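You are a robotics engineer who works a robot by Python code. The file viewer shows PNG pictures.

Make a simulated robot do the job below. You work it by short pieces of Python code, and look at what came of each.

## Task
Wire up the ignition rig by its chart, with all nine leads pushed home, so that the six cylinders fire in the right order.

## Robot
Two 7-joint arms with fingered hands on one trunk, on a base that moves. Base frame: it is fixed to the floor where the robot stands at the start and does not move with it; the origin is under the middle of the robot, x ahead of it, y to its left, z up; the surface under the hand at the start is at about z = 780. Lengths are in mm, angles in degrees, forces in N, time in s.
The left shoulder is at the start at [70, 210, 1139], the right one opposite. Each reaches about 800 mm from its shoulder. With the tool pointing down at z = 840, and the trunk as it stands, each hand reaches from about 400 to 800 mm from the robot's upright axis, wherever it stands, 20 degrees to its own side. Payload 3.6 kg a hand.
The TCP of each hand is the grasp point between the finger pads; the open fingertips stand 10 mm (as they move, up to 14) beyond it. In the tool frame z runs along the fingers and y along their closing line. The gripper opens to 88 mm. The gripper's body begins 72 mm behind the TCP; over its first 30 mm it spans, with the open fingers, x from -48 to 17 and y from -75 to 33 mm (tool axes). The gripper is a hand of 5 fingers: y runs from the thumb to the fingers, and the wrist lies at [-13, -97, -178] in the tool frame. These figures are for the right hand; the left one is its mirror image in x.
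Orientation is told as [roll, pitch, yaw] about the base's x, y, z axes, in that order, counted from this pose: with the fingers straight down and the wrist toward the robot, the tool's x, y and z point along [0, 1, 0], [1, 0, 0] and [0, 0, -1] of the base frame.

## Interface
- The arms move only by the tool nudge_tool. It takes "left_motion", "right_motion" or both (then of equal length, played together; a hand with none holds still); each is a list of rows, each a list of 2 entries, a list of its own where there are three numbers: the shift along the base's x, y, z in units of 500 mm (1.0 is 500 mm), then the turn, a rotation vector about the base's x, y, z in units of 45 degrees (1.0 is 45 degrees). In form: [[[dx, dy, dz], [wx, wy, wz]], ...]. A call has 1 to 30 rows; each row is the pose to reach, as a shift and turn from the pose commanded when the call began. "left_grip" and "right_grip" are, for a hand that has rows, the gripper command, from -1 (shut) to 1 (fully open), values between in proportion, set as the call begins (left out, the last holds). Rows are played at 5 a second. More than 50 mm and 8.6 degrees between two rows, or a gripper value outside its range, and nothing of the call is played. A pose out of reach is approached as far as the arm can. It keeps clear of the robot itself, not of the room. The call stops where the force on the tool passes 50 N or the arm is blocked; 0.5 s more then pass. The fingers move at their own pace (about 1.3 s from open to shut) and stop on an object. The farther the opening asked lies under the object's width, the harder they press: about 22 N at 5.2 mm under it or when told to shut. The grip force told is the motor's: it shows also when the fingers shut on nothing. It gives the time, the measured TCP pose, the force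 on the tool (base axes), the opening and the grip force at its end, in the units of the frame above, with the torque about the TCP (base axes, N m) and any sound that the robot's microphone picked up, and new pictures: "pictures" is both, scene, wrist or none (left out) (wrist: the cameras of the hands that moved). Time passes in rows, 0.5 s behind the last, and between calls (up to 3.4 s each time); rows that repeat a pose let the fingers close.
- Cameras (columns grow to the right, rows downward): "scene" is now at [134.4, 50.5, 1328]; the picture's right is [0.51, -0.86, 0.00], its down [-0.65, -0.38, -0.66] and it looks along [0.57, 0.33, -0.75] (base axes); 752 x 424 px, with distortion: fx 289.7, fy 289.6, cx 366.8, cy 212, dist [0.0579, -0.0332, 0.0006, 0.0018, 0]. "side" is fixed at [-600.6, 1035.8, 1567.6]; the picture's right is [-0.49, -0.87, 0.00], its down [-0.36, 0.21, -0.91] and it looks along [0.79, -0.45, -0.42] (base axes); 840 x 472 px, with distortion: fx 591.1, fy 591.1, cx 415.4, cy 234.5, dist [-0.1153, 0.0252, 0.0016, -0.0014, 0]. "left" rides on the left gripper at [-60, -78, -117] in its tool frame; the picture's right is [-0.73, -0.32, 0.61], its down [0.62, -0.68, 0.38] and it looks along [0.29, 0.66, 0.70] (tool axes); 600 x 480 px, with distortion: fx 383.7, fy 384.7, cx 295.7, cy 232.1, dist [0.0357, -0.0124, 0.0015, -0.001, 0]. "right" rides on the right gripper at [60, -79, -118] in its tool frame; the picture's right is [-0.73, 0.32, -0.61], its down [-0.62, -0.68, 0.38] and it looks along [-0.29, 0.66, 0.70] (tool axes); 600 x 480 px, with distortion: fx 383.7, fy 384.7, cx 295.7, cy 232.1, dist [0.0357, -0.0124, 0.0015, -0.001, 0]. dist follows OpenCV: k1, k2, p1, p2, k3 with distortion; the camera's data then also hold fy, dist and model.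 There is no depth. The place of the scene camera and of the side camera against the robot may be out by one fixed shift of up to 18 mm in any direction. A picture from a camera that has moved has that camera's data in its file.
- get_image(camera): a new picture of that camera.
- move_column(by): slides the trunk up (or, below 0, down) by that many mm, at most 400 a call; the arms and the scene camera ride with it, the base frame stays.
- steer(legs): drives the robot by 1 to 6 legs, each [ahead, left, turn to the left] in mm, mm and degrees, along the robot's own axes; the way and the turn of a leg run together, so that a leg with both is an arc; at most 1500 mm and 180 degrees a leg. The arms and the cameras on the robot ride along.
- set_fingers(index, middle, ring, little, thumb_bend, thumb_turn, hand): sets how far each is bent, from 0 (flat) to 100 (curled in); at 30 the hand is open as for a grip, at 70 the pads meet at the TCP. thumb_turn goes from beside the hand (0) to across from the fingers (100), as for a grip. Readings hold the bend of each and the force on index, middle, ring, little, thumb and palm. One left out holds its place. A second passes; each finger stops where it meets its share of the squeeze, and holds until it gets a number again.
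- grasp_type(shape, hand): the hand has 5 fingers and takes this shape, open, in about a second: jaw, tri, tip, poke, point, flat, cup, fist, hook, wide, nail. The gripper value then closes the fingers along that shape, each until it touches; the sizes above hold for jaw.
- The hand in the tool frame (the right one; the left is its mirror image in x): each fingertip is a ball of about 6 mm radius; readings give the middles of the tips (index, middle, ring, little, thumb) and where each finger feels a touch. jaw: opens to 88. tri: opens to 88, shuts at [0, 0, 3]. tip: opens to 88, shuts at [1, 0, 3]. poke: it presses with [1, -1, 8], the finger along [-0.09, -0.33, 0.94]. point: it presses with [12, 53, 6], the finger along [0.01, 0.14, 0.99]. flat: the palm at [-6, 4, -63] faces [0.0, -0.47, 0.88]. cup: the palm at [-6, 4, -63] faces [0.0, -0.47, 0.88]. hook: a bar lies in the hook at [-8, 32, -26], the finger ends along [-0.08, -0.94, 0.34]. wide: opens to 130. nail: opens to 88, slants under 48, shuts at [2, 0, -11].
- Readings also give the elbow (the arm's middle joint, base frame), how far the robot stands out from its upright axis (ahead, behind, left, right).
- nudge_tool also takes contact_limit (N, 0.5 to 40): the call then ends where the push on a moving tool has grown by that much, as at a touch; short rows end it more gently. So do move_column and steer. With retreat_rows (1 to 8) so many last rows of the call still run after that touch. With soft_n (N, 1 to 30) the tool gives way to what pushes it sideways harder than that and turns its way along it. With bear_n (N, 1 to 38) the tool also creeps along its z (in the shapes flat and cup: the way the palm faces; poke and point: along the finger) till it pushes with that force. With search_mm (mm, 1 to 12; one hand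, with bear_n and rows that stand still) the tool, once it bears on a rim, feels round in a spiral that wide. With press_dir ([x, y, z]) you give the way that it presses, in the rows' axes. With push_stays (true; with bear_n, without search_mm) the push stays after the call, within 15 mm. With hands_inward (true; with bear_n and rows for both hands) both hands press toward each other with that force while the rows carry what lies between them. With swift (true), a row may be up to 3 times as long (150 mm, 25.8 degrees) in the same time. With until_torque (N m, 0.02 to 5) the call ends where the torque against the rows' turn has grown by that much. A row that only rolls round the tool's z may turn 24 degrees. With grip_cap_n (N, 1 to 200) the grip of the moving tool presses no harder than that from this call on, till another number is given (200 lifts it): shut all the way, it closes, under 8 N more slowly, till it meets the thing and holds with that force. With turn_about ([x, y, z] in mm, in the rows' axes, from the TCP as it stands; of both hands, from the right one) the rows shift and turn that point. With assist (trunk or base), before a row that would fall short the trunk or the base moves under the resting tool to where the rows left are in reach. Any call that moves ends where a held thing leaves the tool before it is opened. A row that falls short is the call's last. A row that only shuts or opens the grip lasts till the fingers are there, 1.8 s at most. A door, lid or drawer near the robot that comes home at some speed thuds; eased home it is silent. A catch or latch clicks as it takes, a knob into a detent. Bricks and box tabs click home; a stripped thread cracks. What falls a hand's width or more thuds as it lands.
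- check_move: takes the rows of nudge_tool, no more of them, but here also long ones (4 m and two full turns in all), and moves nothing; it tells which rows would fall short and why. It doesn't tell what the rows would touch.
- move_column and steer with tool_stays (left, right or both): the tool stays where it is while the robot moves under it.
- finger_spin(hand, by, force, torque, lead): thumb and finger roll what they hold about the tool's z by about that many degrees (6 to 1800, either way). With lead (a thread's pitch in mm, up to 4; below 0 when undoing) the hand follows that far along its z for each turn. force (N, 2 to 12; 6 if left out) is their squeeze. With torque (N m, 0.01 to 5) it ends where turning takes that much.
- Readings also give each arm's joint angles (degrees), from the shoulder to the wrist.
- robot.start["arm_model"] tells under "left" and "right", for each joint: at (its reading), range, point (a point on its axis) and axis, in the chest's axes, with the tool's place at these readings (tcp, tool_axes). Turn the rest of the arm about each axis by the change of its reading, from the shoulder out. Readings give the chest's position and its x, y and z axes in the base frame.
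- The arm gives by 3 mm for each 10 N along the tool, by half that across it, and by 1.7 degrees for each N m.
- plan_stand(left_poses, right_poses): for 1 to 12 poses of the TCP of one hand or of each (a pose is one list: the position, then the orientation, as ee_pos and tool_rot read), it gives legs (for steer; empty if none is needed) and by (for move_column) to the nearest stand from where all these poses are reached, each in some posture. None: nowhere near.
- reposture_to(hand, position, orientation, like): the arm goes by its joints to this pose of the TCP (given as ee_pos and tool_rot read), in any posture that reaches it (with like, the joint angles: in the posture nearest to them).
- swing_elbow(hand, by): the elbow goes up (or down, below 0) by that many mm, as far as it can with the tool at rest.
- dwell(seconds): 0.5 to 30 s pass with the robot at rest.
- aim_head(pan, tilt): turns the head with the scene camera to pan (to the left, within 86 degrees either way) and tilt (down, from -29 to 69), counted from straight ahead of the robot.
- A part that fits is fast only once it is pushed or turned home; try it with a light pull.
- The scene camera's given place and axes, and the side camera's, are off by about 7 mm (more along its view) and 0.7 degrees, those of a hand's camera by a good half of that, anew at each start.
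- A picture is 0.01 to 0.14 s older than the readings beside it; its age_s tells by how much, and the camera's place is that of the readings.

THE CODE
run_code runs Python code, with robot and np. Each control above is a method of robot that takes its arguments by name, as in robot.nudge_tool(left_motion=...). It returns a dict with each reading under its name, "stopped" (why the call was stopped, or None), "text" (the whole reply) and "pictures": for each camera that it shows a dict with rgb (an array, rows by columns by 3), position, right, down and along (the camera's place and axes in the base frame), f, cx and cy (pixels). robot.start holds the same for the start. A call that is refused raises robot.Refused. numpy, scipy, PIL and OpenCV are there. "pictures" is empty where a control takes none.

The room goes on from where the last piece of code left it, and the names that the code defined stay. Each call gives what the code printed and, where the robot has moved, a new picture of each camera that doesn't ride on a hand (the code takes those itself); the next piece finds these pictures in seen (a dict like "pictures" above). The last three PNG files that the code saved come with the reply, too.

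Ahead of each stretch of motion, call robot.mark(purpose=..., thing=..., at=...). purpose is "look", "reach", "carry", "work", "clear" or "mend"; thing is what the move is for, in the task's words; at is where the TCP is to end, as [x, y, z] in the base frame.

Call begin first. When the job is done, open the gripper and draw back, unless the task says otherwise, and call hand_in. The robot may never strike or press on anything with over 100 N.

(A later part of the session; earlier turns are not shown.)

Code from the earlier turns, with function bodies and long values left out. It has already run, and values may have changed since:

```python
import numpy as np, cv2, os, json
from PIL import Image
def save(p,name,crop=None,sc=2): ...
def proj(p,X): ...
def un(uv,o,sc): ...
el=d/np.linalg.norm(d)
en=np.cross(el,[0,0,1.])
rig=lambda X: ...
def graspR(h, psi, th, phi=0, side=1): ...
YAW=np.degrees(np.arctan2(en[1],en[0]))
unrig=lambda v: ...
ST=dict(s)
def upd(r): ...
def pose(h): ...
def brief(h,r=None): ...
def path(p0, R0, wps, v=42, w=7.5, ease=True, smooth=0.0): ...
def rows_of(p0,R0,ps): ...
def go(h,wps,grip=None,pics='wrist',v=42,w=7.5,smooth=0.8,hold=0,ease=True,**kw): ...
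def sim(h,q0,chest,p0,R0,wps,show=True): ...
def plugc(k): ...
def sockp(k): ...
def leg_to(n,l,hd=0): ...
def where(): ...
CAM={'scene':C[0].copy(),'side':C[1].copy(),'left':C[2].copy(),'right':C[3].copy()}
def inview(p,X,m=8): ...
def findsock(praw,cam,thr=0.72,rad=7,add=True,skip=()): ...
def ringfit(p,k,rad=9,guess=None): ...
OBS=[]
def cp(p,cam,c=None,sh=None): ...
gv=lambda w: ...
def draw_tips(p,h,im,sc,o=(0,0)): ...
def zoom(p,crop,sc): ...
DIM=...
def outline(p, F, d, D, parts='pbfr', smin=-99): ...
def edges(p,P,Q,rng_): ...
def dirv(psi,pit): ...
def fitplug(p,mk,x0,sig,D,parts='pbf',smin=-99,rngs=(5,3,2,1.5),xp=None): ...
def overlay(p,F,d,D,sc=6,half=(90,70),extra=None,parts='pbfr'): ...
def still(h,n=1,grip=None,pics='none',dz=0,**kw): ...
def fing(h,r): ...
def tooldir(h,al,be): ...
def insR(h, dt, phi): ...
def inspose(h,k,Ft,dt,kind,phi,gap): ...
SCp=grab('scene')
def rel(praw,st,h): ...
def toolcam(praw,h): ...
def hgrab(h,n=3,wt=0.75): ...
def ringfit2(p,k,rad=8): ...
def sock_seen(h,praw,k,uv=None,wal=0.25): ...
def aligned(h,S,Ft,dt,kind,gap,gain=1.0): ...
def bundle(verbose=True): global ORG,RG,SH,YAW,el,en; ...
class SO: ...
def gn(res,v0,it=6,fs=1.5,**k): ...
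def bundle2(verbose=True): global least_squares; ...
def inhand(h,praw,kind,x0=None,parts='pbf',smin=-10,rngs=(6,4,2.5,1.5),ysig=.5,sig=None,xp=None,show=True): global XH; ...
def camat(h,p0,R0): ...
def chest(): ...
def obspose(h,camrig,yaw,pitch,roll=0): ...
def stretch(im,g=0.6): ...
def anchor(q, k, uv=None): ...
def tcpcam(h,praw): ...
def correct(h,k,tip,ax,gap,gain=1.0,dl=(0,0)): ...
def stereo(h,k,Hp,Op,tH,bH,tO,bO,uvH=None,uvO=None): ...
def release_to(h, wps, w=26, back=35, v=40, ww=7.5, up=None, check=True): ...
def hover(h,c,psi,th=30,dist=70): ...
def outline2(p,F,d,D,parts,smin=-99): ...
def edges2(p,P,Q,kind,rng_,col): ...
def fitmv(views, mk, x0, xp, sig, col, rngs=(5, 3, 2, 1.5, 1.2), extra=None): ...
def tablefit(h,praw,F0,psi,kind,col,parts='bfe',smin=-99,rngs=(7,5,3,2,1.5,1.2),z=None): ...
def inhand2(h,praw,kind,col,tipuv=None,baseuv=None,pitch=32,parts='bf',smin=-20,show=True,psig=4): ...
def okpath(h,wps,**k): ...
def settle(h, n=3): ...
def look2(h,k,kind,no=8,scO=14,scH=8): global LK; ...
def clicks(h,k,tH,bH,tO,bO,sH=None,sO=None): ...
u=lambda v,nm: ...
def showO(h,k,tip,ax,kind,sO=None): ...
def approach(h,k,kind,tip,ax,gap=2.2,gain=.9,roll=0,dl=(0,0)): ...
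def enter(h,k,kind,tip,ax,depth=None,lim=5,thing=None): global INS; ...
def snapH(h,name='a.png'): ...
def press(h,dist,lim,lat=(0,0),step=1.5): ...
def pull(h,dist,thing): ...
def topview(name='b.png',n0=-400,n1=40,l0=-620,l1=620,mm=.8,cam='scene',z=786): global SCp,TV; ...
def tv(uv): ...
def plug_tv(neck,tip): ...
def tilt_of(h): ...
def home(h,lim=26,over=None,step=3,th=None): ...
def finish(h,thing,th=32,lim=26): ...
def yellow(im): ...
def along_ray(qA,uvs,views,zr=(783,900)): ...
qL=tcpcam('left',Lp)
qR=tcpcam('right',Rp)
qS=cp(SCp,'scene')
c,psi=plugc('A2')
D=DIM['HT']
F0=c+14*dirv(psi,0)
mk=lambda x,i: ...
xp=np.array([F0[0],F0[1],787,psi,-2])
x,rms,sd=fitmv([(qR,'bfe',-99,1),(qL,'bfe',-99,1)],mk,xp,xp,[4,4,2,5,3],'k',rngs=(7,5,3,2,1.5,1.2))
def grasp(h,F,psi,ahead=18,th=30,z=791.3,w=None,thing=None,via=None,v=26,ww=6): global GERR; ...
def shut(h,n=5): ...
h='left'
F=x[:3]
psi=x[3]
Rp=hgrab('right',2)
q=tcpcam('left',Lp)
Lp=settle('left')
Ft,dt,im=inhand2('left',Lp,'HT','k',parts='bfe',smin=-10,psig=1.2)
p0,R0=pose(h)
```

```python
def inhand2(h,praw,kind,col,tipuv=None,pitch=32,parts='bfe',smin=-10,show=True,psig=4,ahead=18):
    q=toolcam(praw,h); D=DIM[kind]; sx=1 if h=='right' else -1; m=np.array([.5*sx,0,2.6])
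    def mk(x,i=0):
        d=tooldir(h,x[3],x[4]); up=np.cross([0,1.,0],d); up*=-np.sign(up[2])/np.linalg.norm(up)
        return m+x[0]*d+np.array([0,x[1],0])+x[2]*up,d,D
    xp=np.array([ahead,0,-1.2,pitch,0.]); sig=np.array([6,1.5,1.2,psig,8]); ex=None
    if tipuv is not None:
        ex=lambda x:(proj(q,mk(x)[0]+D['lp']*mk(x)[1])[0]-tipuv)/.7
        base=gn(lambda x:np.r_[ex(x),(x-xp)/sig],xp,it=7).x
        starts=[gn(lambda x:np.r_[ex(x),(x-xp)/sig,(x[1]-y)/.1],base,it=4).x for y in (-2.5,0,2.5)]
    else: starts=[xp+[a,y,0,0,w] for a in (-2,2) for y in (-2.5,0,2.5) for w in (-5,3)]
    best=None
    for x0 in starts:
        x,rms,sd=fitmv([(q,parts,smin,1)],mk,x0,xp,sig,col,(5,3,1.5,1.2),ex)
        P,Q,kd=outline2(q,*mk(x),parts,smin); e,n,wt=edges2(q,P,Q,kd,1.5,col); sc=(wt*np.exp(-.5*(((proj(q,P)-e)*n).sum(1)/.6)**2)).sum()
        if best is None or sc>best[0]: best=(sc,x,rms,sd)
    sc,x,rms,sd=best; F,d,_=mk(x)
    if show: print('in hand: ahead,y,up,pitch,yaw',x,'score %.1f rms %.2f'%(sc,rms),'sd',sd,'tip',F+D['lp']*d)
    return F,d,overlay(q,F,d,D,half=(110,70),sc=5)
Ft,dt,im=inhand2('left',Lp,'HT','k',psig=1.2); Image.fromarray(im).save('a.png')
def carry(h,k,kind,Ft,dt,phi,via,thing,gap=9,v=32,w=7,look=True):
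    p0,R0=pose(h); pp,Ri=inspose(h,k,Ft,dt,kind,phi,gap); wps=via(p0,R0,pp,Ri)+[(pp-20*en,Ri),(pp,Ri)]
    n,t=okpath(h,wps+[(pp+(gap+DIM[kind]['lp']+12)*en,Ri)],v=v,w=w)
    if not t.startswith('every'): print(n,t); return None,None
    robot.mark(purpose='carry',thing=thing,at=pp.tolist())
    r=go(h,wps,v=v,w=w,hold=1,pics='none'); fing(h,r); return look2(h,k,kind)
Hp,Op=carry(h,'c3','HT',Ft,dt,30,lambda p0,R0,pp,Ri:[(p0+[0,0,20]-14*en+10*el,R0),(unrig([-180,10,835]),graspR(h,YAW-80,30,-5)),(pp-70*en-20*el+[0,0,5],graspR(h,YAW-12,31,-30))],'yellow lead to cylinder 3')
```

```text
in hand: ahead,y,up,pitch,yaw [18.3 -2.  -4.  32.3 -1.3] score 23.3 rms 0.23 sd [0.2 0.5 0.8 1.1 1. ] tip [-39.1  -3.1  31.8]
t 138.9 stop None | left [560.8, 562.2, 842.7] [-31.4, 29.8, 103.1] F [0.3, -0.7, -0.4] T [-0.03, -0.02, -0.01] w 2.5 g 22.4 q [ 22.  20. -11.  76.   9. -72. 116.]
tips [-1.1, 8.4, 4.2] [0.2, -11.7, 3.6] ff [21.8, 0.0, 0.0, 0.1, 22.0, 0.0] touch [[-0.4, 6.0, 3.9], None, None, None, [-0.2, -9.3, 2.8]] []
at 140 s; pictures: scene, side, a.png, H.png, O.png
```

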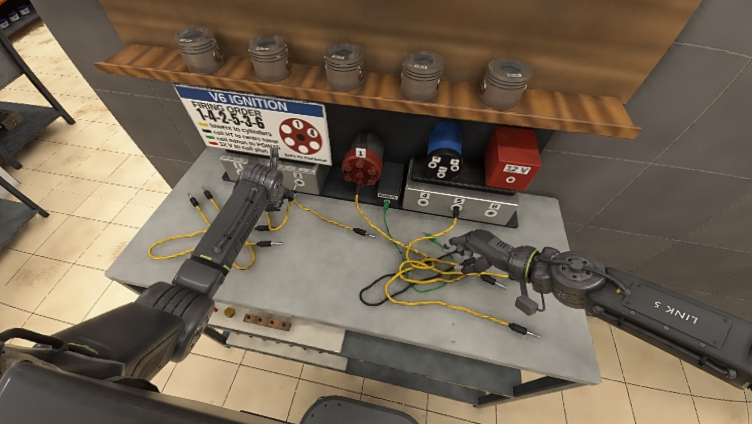

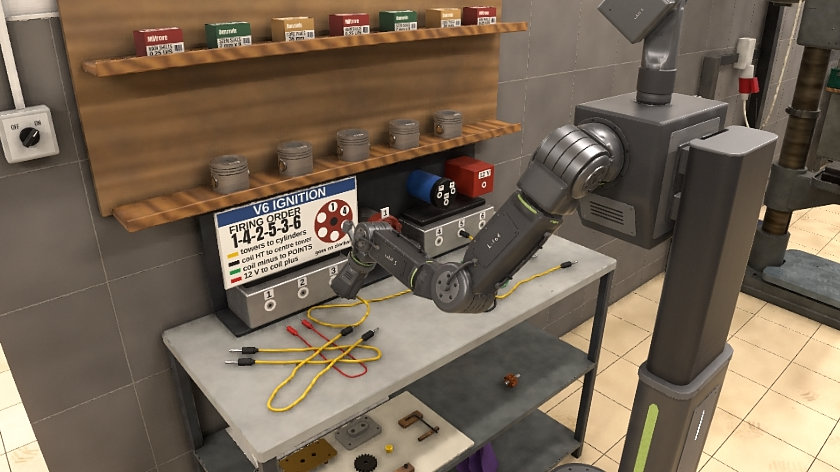

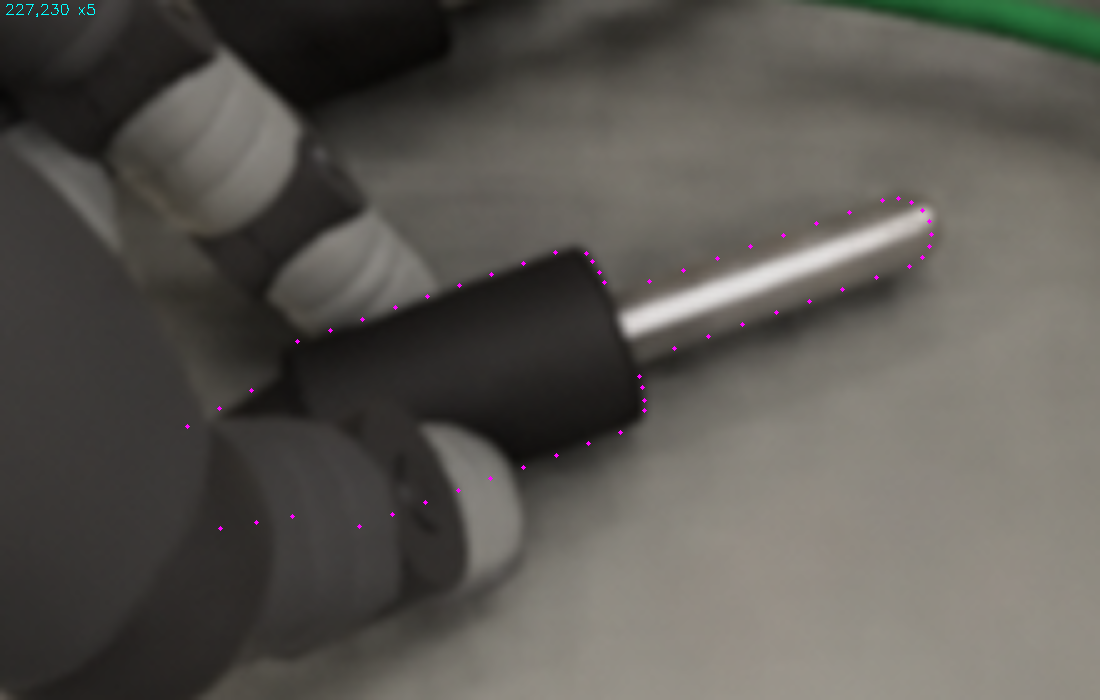

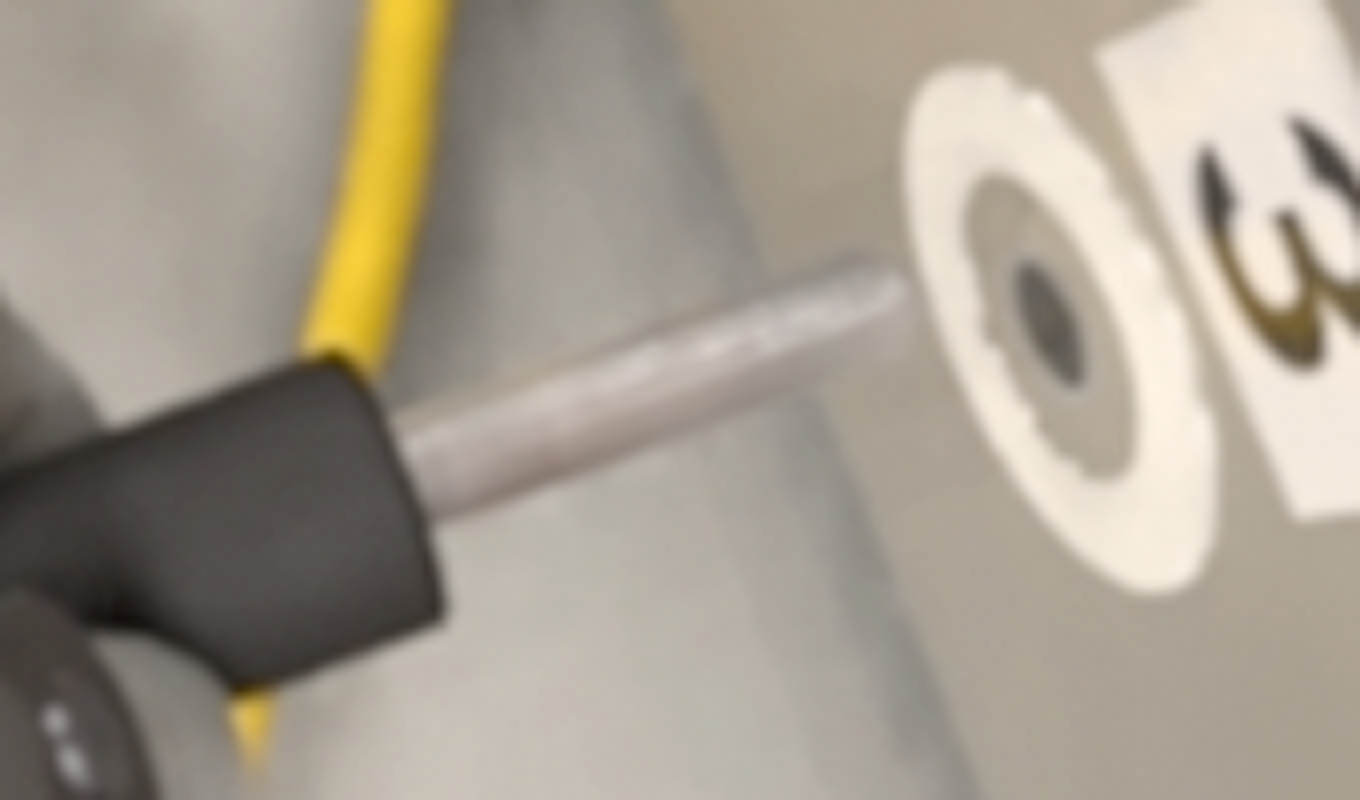

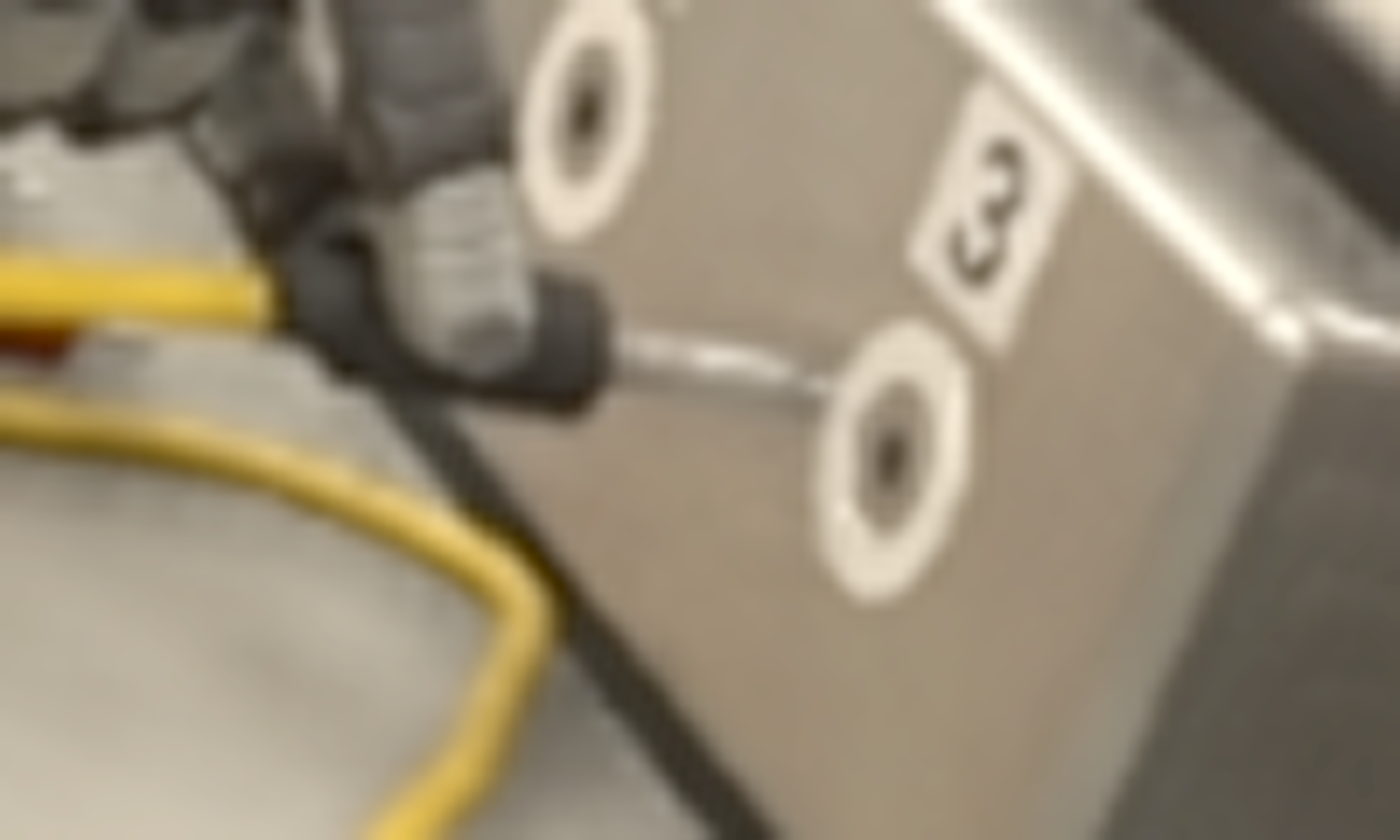

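```python
T=findsock(Hp,'left',rad=6,thr=.92,skip=('pts','T5','c5'))
tip,ax=clicks(h,'c3',(912,292),(420,470),(838,388),(275,297),sH=(1051,326),sO=(890,461))
Ft,dt,im=inhand2(h,LK['H'][0],'HT','k',tipuv=u((912,292),'H'),psig=10)
Hp,Op=approach(h,'c3','HT',tip,ax,gap=2.2,gain=0.7)
```

```text
left c2(-1.0,-2.0|0.94)
anchor shifts [1.1 2.1 0.4] [ 0.3 -0.7 -1.5] | tip-socket [-8.5  4.1  5.1] axis l,z [0.5 4.6] obs px resid [-0.9 -0.1]
tool tip [-41.2  -4.4  28.6] pitch 28.0 yaw -3.2
in hand: ahead,y,up,pitch,yaw [18.9 -0.9 -5.9 28.1 -2.7] score 27.5 rms 0.34 sd [0.1 0.3 0.6 1.  0.7] tip [-40.8  -3.2  30.8]
t 140.9 stop None | left [568.0, 559.4, 839.8] [-27.7, 29.8, 104.7] F [0.8, -0.8, -0.7] T [-0.02, 0.02, 0.02] w 2.5 g 22.2 q [ 26.  19. -12.  71.   9. -74. 114.]
tips [-1.1, 8.4, 4.2] [0.2, -11.7, 3.6] ff [21.8, 0.0, 0.1, 0.0, 22.0, 0.1] touch [[-0.8, 5.9, 4.0], None, None, None, [0.7, -8.8, 3.0]] []
tracking [ 0.1 -0.4 -0.7]
at 141 s; pictures: scene, side, H.png, O.png
```

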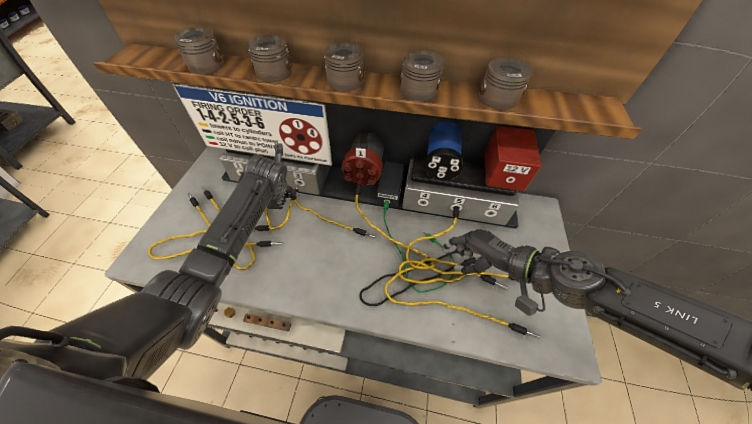

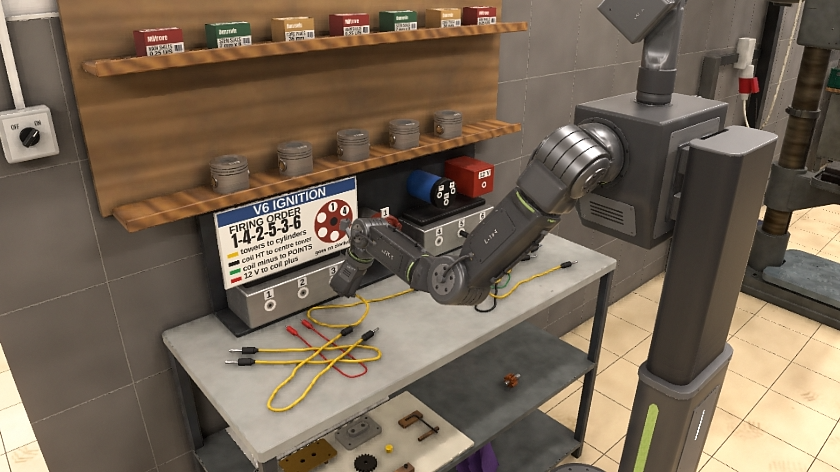

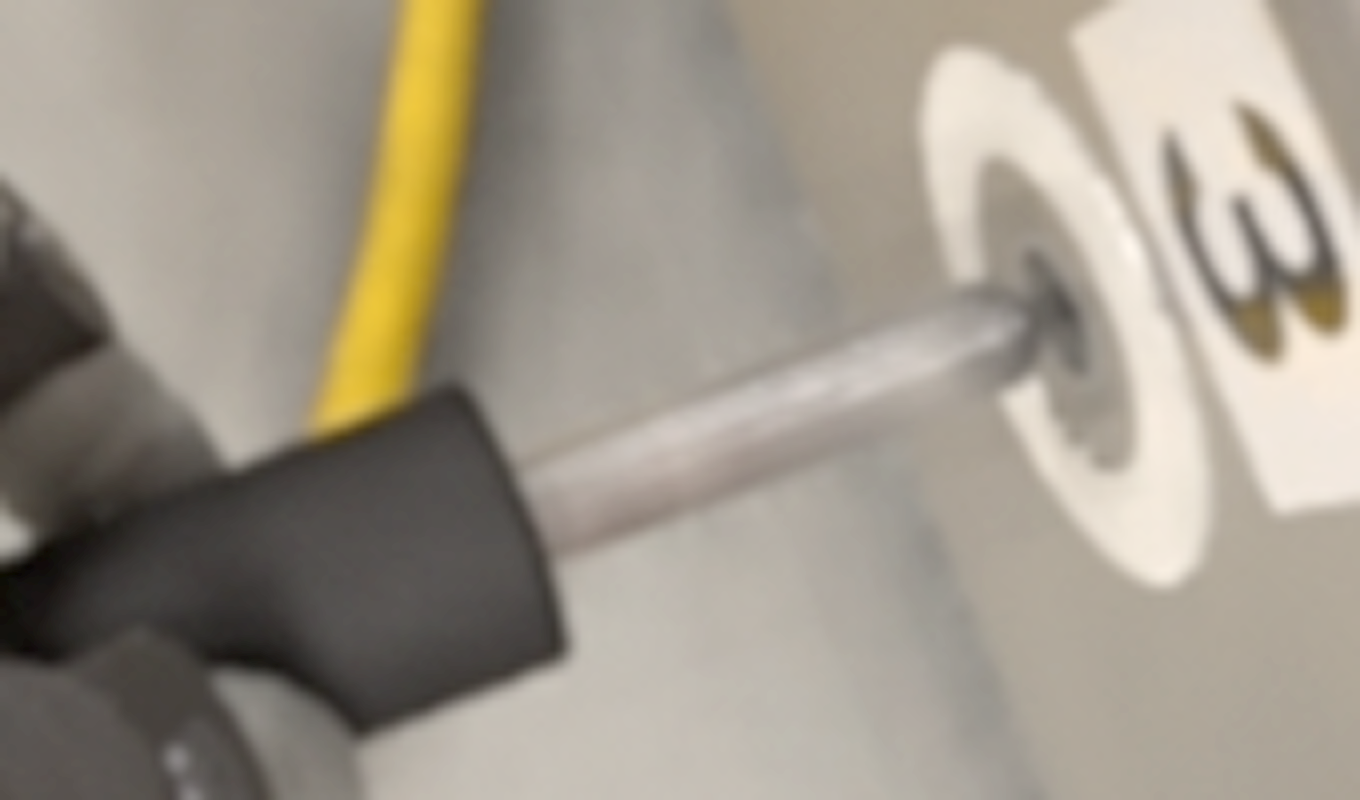

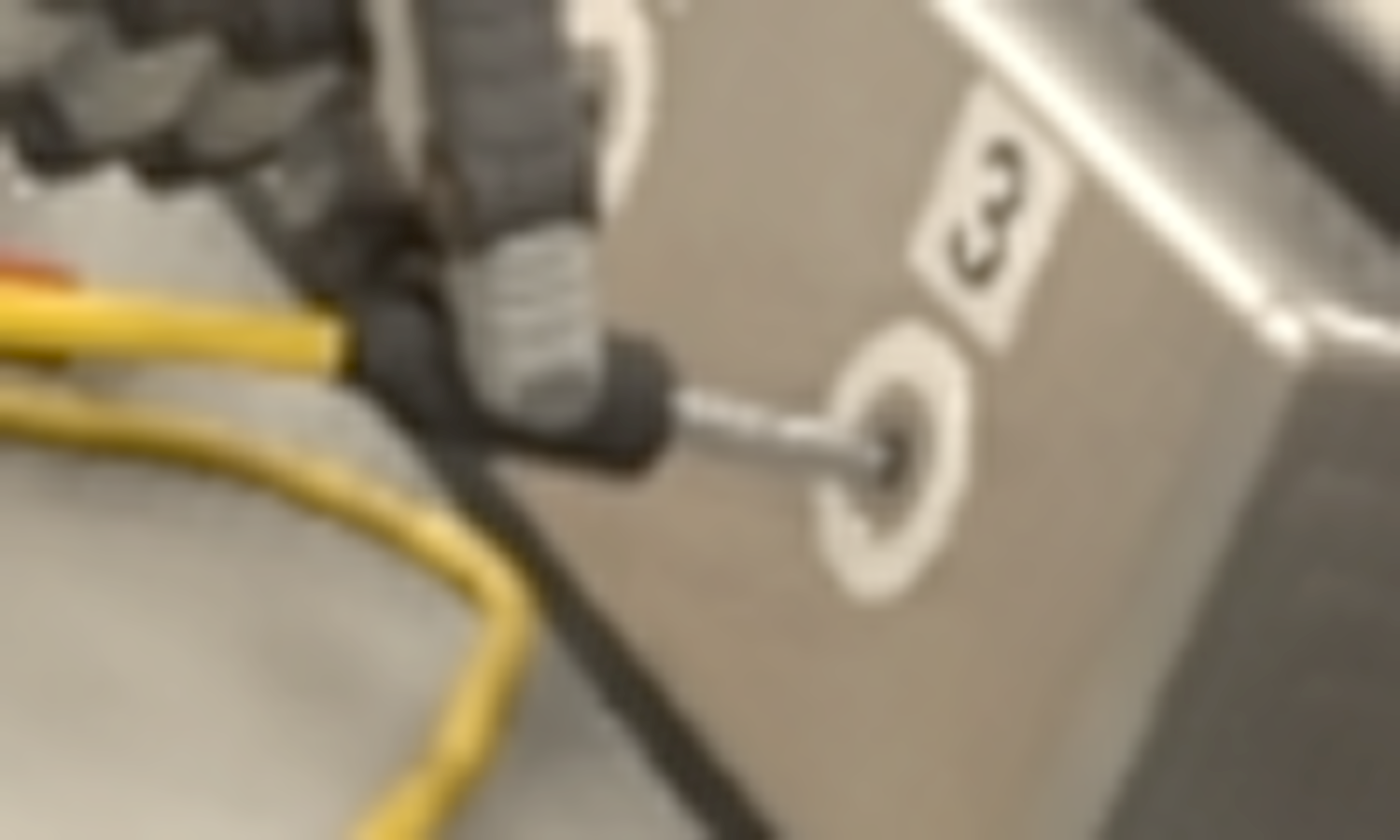

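```python
def addobs(nm,cam,k,uv): OBS.append((cam,{a:b for a,b in LK[nm][0].items() if a!='rgb' and not a.startswith('_')},{k:u(uv,nm)}))
def plug_in(h,k,kind,tip,ax,thing,th=31):
    r=enter(h,k,kind,tip,ax,lim=6,thing=thing)
    if INS['depth']<(8 if kind=='HT' else 4.5): snapH(h); print('NOT ENTERED'); return r
    return finish(h,thing.replace(' into ',' at '),th=th)
addobs('H','left','c3',(1058,315))
tip,ax=clicks(h,'c3',(1040,322),(548,508),(878,458),(348,345),sH=(1058,315),sO=(890,461))
r=plug_in(h,'c3','HT',tip,ax,'yellow lead into cylinder 3')
topview(l0=-300,l1=600,mm=.55)
```

```text
anchor shifts [1.6 2.  0.5] [ 0.2 -0.7 -1.4] | tip-socket [-1.1 -0.   0. ] axis l,z [1.1 1.2] obs px resid [0.3 0.1]
tool tip [-41.9  -4.4  28.3] pitch 27.7 yaw -2.4
t 143.1 stop None | left [584.4, 563.1, 839.8] [-27.4, 29.9, 104.8] F [-3.7, -0.5, 0.0] T [0.02, 0.0, -0.01] w 2.5 g 21.7 q [ 30.  18. -12.  66.   9. -72. 113.]
tips [-1.1, 8.4, 4.2] [0.8, -11.4, 3.2] ff [22.3, 0.1, 0.1, 0.0, 22.4, 0.1] touch [[-1.1, 6.2, 4.1], None, None, None, [0.6, -9.0, 3.0]] []
depth 15.8 to home [14.2  0.5  0.9] F rig [-3.7  0.3  0. ]
t 146.6 stop None | left [607.3, 570.1, 842.3] [-28.9, 29.9, 105.4] F [-22.9, -5.3, 2.3] T [-0.1, 0.16, 0.15] w 2.3 g 22.1 q [ 36.  16. -12.  55.   7. -67. 113.]
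tips [-0.7, 8.7, 4.4] [8.8, -11.5, 1.5] ff [22.8, 0.0, 0.0, 0.1, 25.1, 0.1] touch [[0.3, 6.3, 4.4], None, None, None, [9.0, -7.5, 1.6]] [('heard', 'snap')]
to home [-9.6 -1.8 -1.6] F rig [-23.5  -0.6   2.3] tilt 31 HEARD snap
t 147.9 stop None | left [604.6, 567.8, 842.3] [-29.5, 30.0, 104.8] F [0.9, 1.6, 1.4] T [0.0, 0.01, 0.09] w 2.3 g 22.3 q [ 33.  18. -14.  60.   9. -68. 115.]
tips [-0.8, 8.5, 3.3] [6.0, -11.5, 2.0] ff [23.8, 0.0, 0.0, 0.1, 22.9, 0.0] touch [[-2.0, 6.5, 3.9], None, None, None, [4.1, -7.5, 1.6]] []
moved [-3.1 -1.7  0. ] F rig [1.2 1.4 1.4]
at 148 s; pictures: scene, side, a.png, b.png
```

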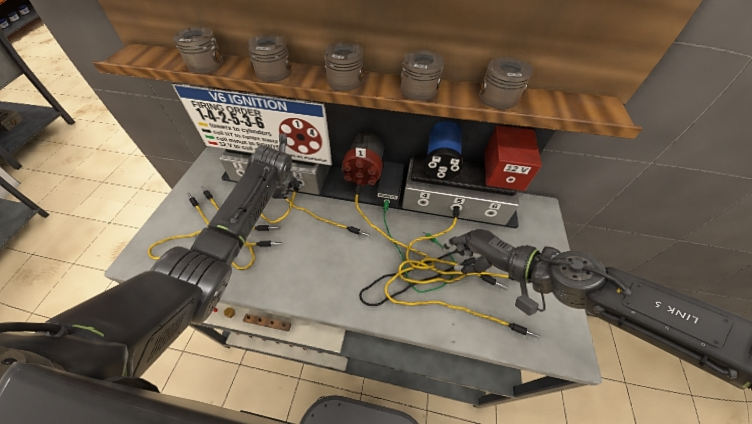

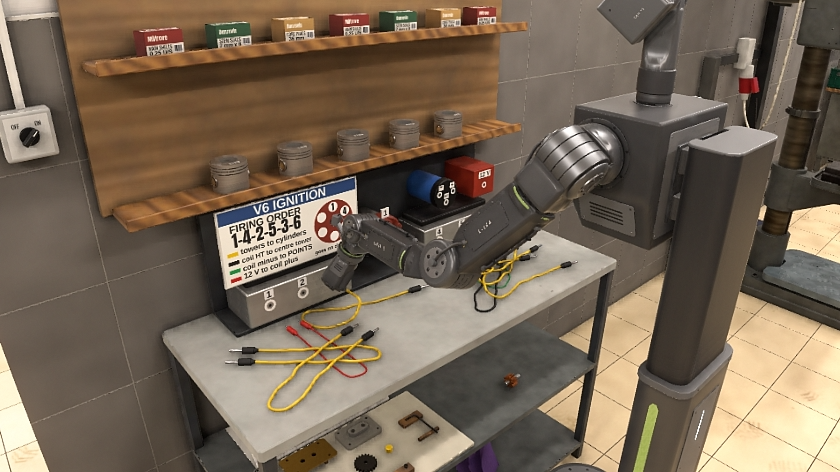

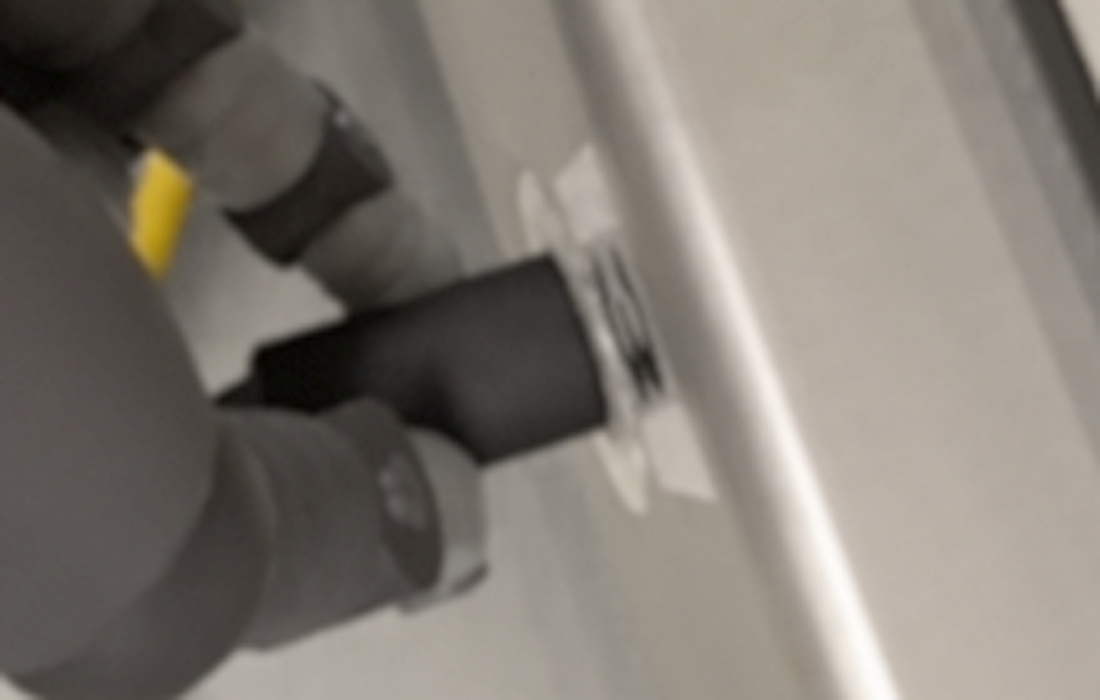

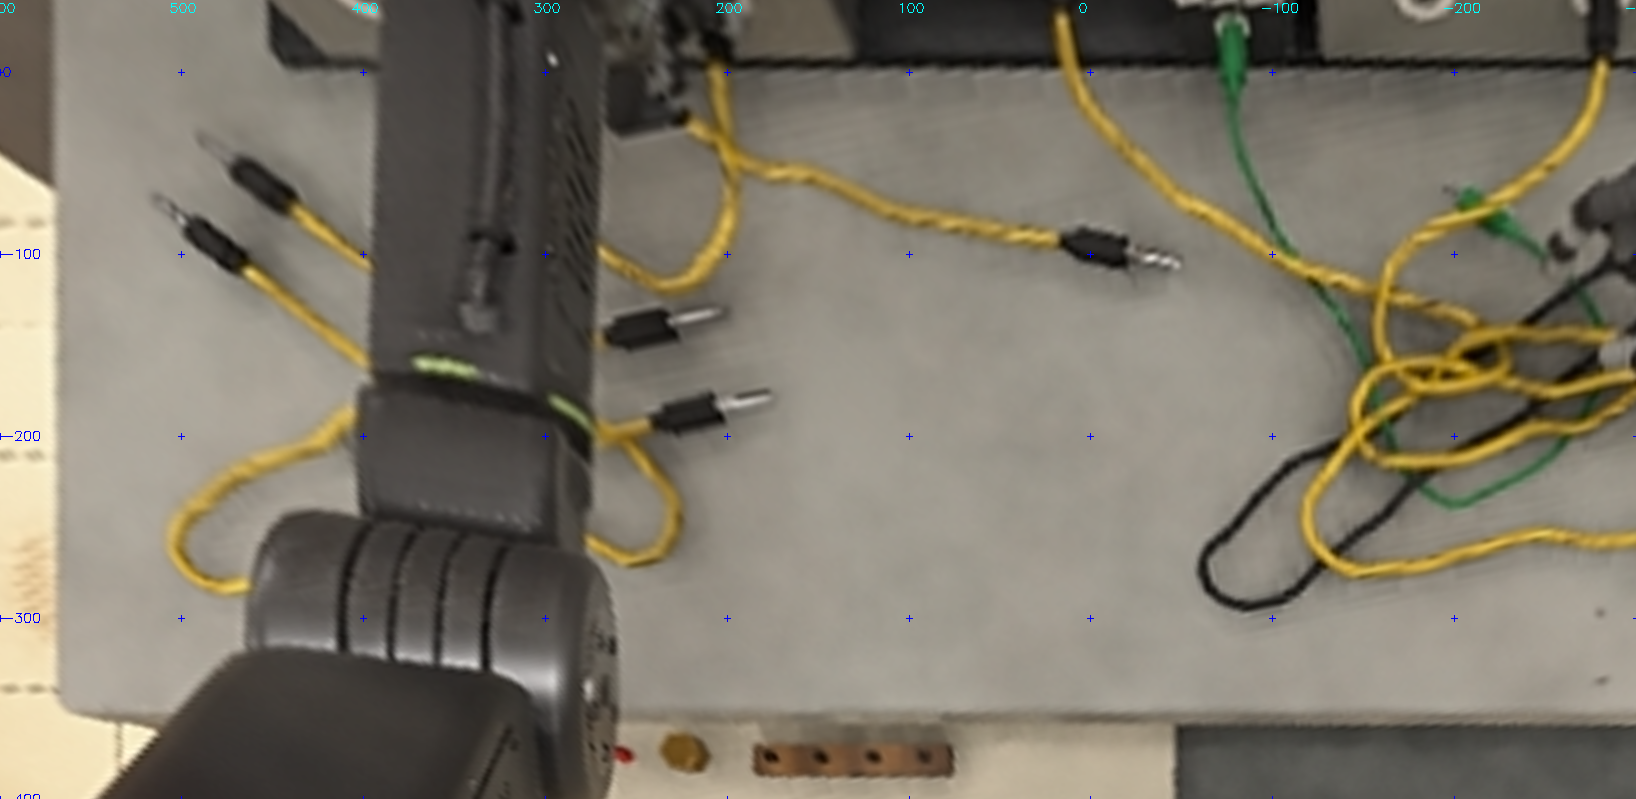

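```python
bundle2(False); print({c:CAM[c].round(2).tolist() for c in ('left','right')})
c,psi=plug_tv((1060,240),(1180,264)); d=dirv(psi,0); Rg=graspR(h,psi,30); hov=c-45*d-18*Rg[:,1]+[0,0,58]
robot.mark(purpose='reach',thing='yellow lead for cylinder 3, second plug',at=c.tolist())
r=release_to(h,[(unrig([-105,150,905]),graspR(h,YAW-35,31,-15)),(hov+[0,0,12]+10*el,Rg),(hov,Rg)],w=28)
def stereofit(h,c,psi,kind='HT',col='k',po='bfe',ph='bfe',rngs=(9,7,5,3,2,1.5,1.2),useo=True):
    o='left' if h=='right' else 'right'; Hp=hgrab(h); Op=hgrab(o); qH=tcpcam(h,Hp); qO=tcpcam(o,Op); D=DIM[kind]; F0=c+15*dirv(psi,0); z0=787.3 if kind=='HT' else 785.8
    mk=lambda x,i:(x[:3],dirv(x[3],x[4]),D); xp=np.array([F0[0],F0[1],z0,psi,-1.5]); best=None
    views=[(qH,ph,-99,1)]+([(qO,po,-99,.6)] if useo else [])
    for o_ in ((0,0),(3,0),(-3,0),(0,3),(0,-3)):
        x,rms,sd=fitmv(views,mk,xp+[o_[0],o_[1],0,0,0],xp,[7,7,.7 if useo else .2,8,1.5],col,rngs)
        P,Q,kd=outline2(qH,*mk(x,0),ph); e,n,wt=edges2(qH,P,Q,kd,1.5,col); sc=(wt*np.exp(-.5*(((proj(qH,P)-e)*n).sum(1)/.6)**2)).sum()
        if best is None or sc>best[0]: best=(sc,x,rms)
    sc,x,rms=best; print('plug front',rig(x[:3]),'psi rig %.1f pitch %.1f score %.1f rms %.2f'%((x[3]-YAW+180)%360-180,x[4],sc,rms))
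    Image.fromarray(np.hstack([overlay(qH,*mk(x,0),sc=4),overlay(qO,*mk(x,0),sc=4)])).save('a.png'); save(np.hstack([Hp['rgb'],Op['rgb']]),'c.png',sc=1.4)
    return x[:3],x[3]
F,psi=stereofit(h,c,psi)
```

```text
{'left': [1.35, -1.22, -9.1, 0.07, 0.18, -0.07], 'right': [2.88, -3.29, -2.69, 0.12, -0.38, 0.34]}
plug rig [-96.3  -4.6 788. ] psi rig -101 len 67
t 153.4 stop None | left [544.9, 413.4, 845.7] [-30.3, -0.2, 0.0] F [-0.8, 0.2, -0.1] T [0.02, 0.03, 0.04] w 29.2 g 0.1 q [ 27.  36. -39.  77.  70. -41.   7.]
plug front [-98.8 -19.3 787.3] psi rig -101.1 pitch 0.3 score 27.2 rms 0.23
at 153 s; pictures: scene, side, a.png, c.png
```

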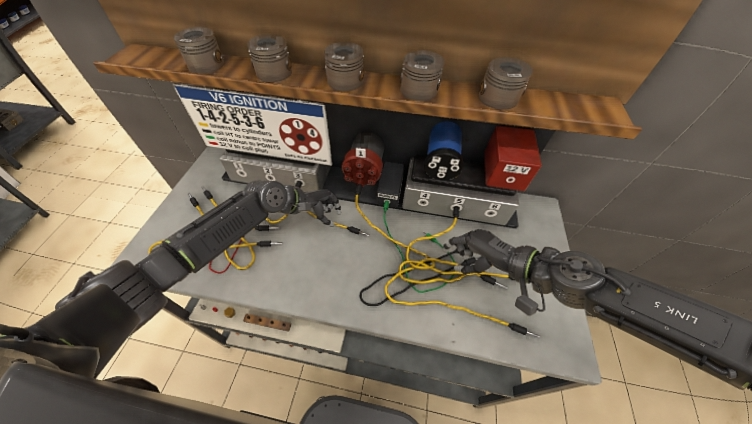

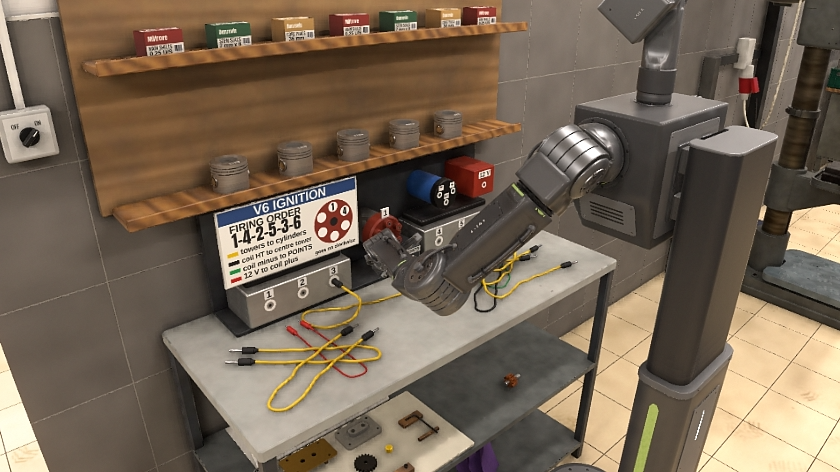

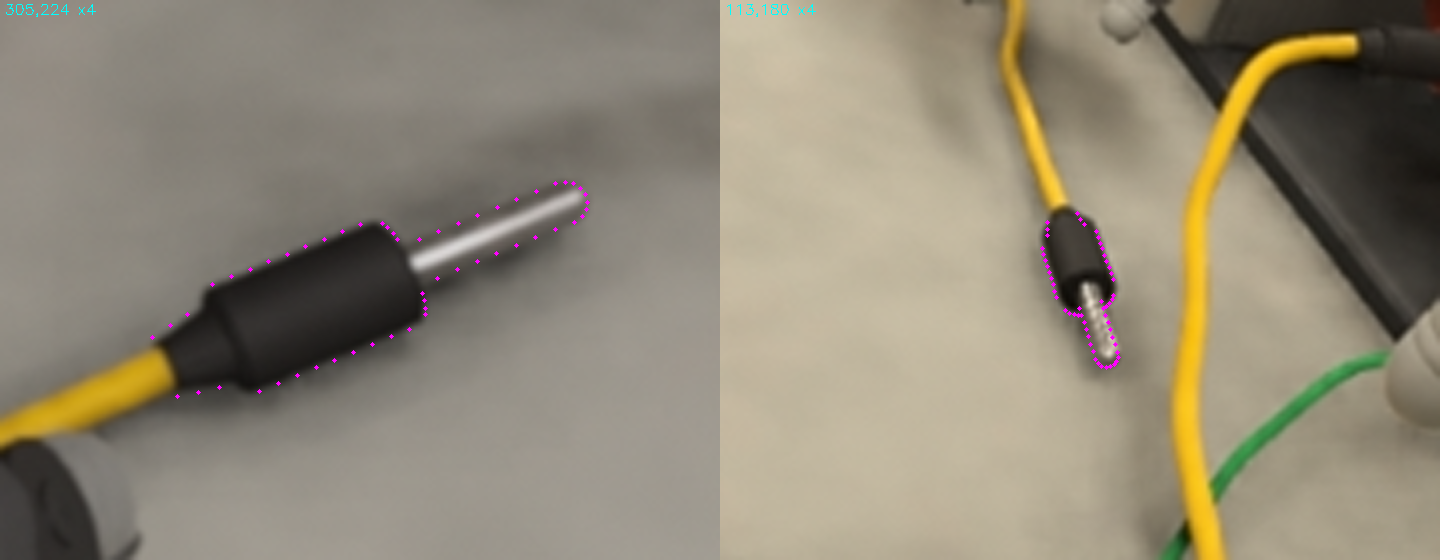

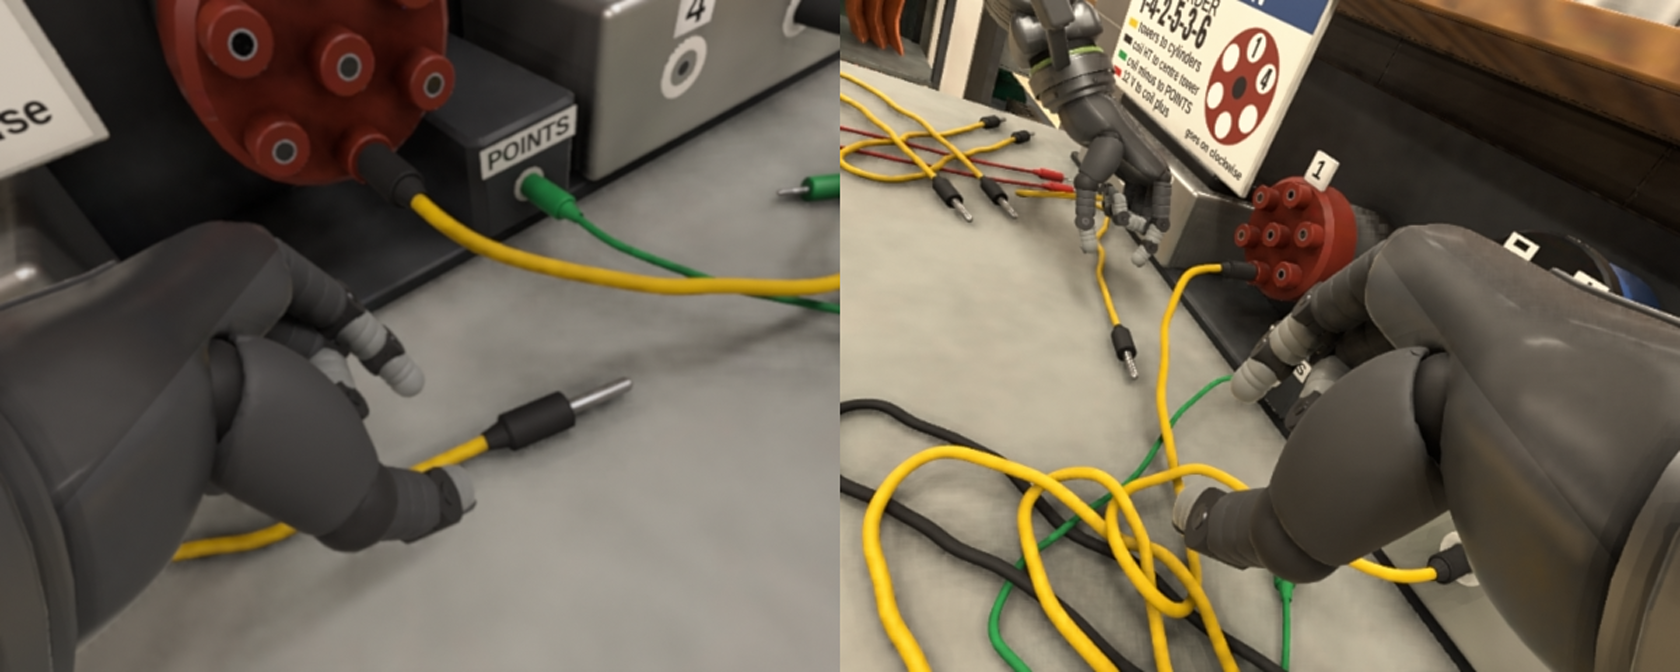

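```python
def addview(cam,praw,skip): findsock(praw,cam,rad=6,thr=.93,skip=skip)
DONE=['pts','T5','c5','c3']
addview('left',hgrab('left'),DONE)
tg=grasp(h,F,psi,thing='yellow lead for cylinder 3, second plug',via=[(-16,-4,26),(-3,0,12)]); shut(h)
Lp=settle('left'); Ft,dt,im=inhand2('left',Lp,'HT','k',psig=1.2); Image.fromarray(im).save('a.png')
```

```text
left c4(0.8,0.2|0.97) T2(0.2,0.2|0.99) T3(-0.2,0.2|1.00) T6(-0.2,0.0|0.99) TC(0.0,0.2|0.99)
t 154.8 stop None | left [560.4, 371.0, 792.8] [-29.9, 0.1, 0.7] F [0.1, 0.0, 0.2] T [0.0, 0.01, 0.0] w 29.2 g 0.1 q [ 28.  26. -42.  65.  68. -35.   3.]
tips [-0.4, 19.7, 3.0] [0.2, -20.9, 2.1] ff [0.0, 0.1, 0.0, 0.1, 0.0, 0.1] touch None []
err [ 2.5  1.4 -1.5]
t 156.4 stop None | left [561.0, 372.0, 790.0] [-29.8, 0.1, 0.7] F [0.5, 0.1, 2.1] T [-0.01, 0.03, -0.01] w 7.6 g 9.3 q [ 28.  26. -42.  64.  68. -35.   2.]
tips [-1.2, 9.2, 3.8] [-1.4, -11.9, 2.3] ff [12.9, 0.0, 0.1, 0.0, 14.6, 0.0] touch [[-2.4, 5.7, 3.4], None, None, None, [0.0, -8.7, 2.5]] []
in hand: ahead,y,up,pitch,yaw [18.9 -0.6 -1.5 32.1 -5.7] score 22.5 rms 0.09 sd [0.2 0.4 0.7 1.1 1.2] tip [-41.   -5.5  29.7]
at 157 s; pictures: scene, side, a.png
```

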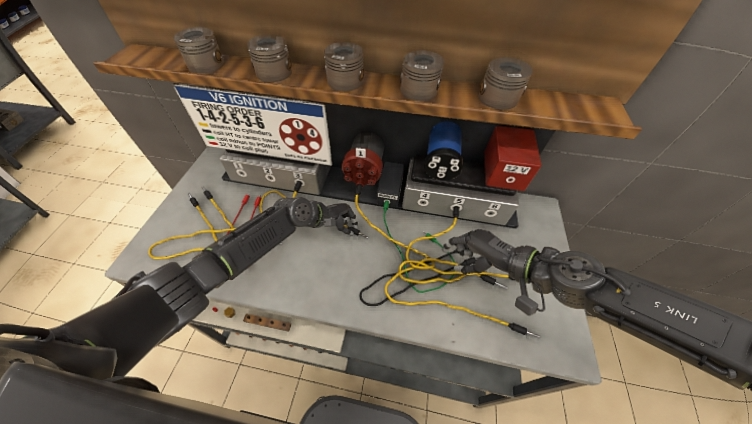

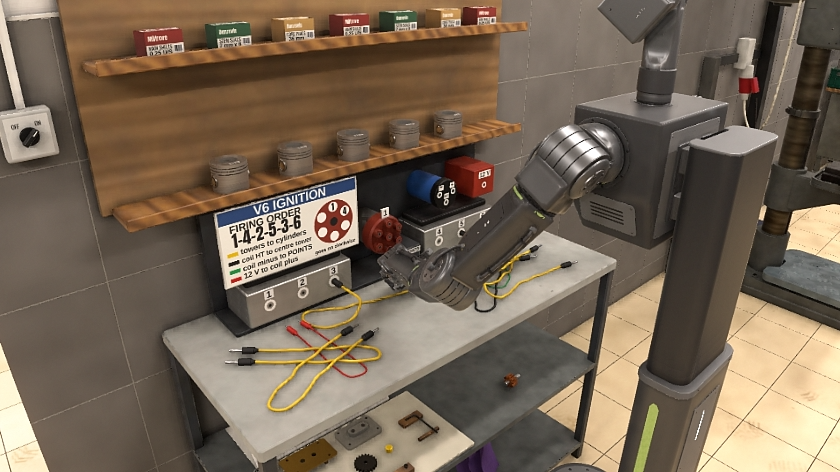

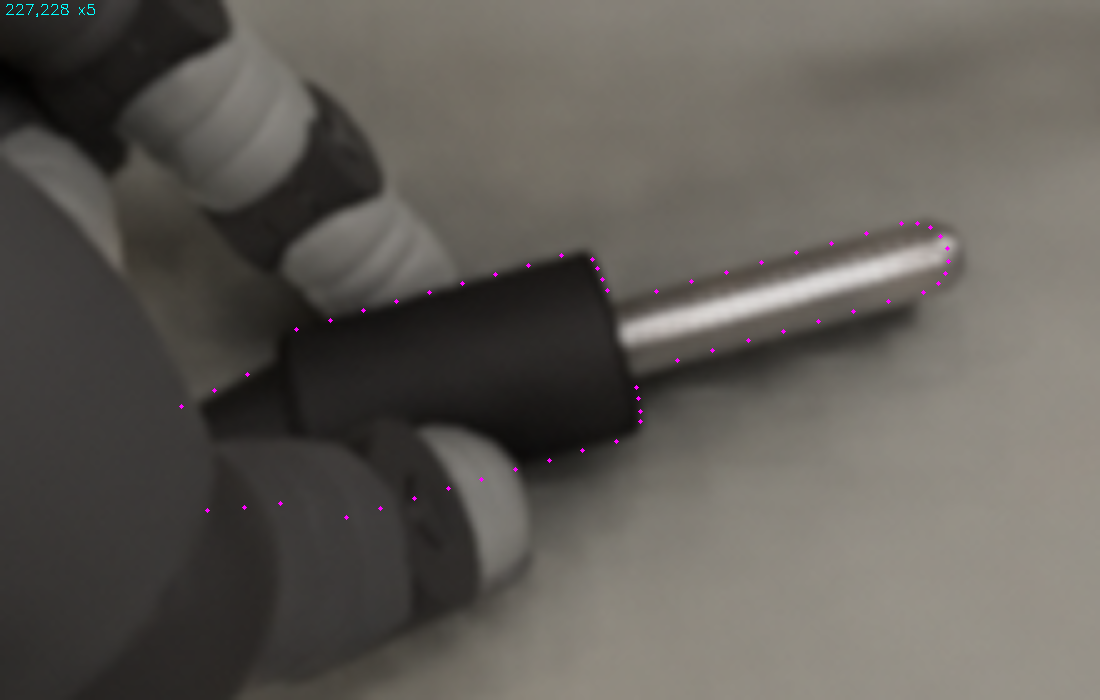

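```python
Hp,Op=carry(h,'T3','HT',Ft,dt,40,lambda p0,R0,pp,Ri:[(p0+[0,0,18]-8*en+14*el,R0),(unrig([-140,60,845]),graspR(h,YAW-60,30,-12)),(pp-55*en+12*el,graspR(h,YAW-8,31,-38))],'yellow lead to the lower left tower (cylinder 3)')
```

```text
t 161.3 stop None | left [590.5, 412.7, 887.7] [-27.4, 39.5, 108.7] F [0.2, 0.4, 0.4] T [0.02, -0.01, -0.02] w 8.6 g 10.1 q [ 37.  26. -44.  84.  27. -80. 150.]
tips [-0.9, 10.4, 3.1] [-2.6, -11.9, 1.5] ff [9.8, 0.1, 0.0, 0.0, 9.8, 0.0] touch [[-0.3, 6.7, 3.5], None, None, None, [-1.5, -8.2, 2.9]] []
at 162 s; pictures: scene, side, H.png, O.png
```

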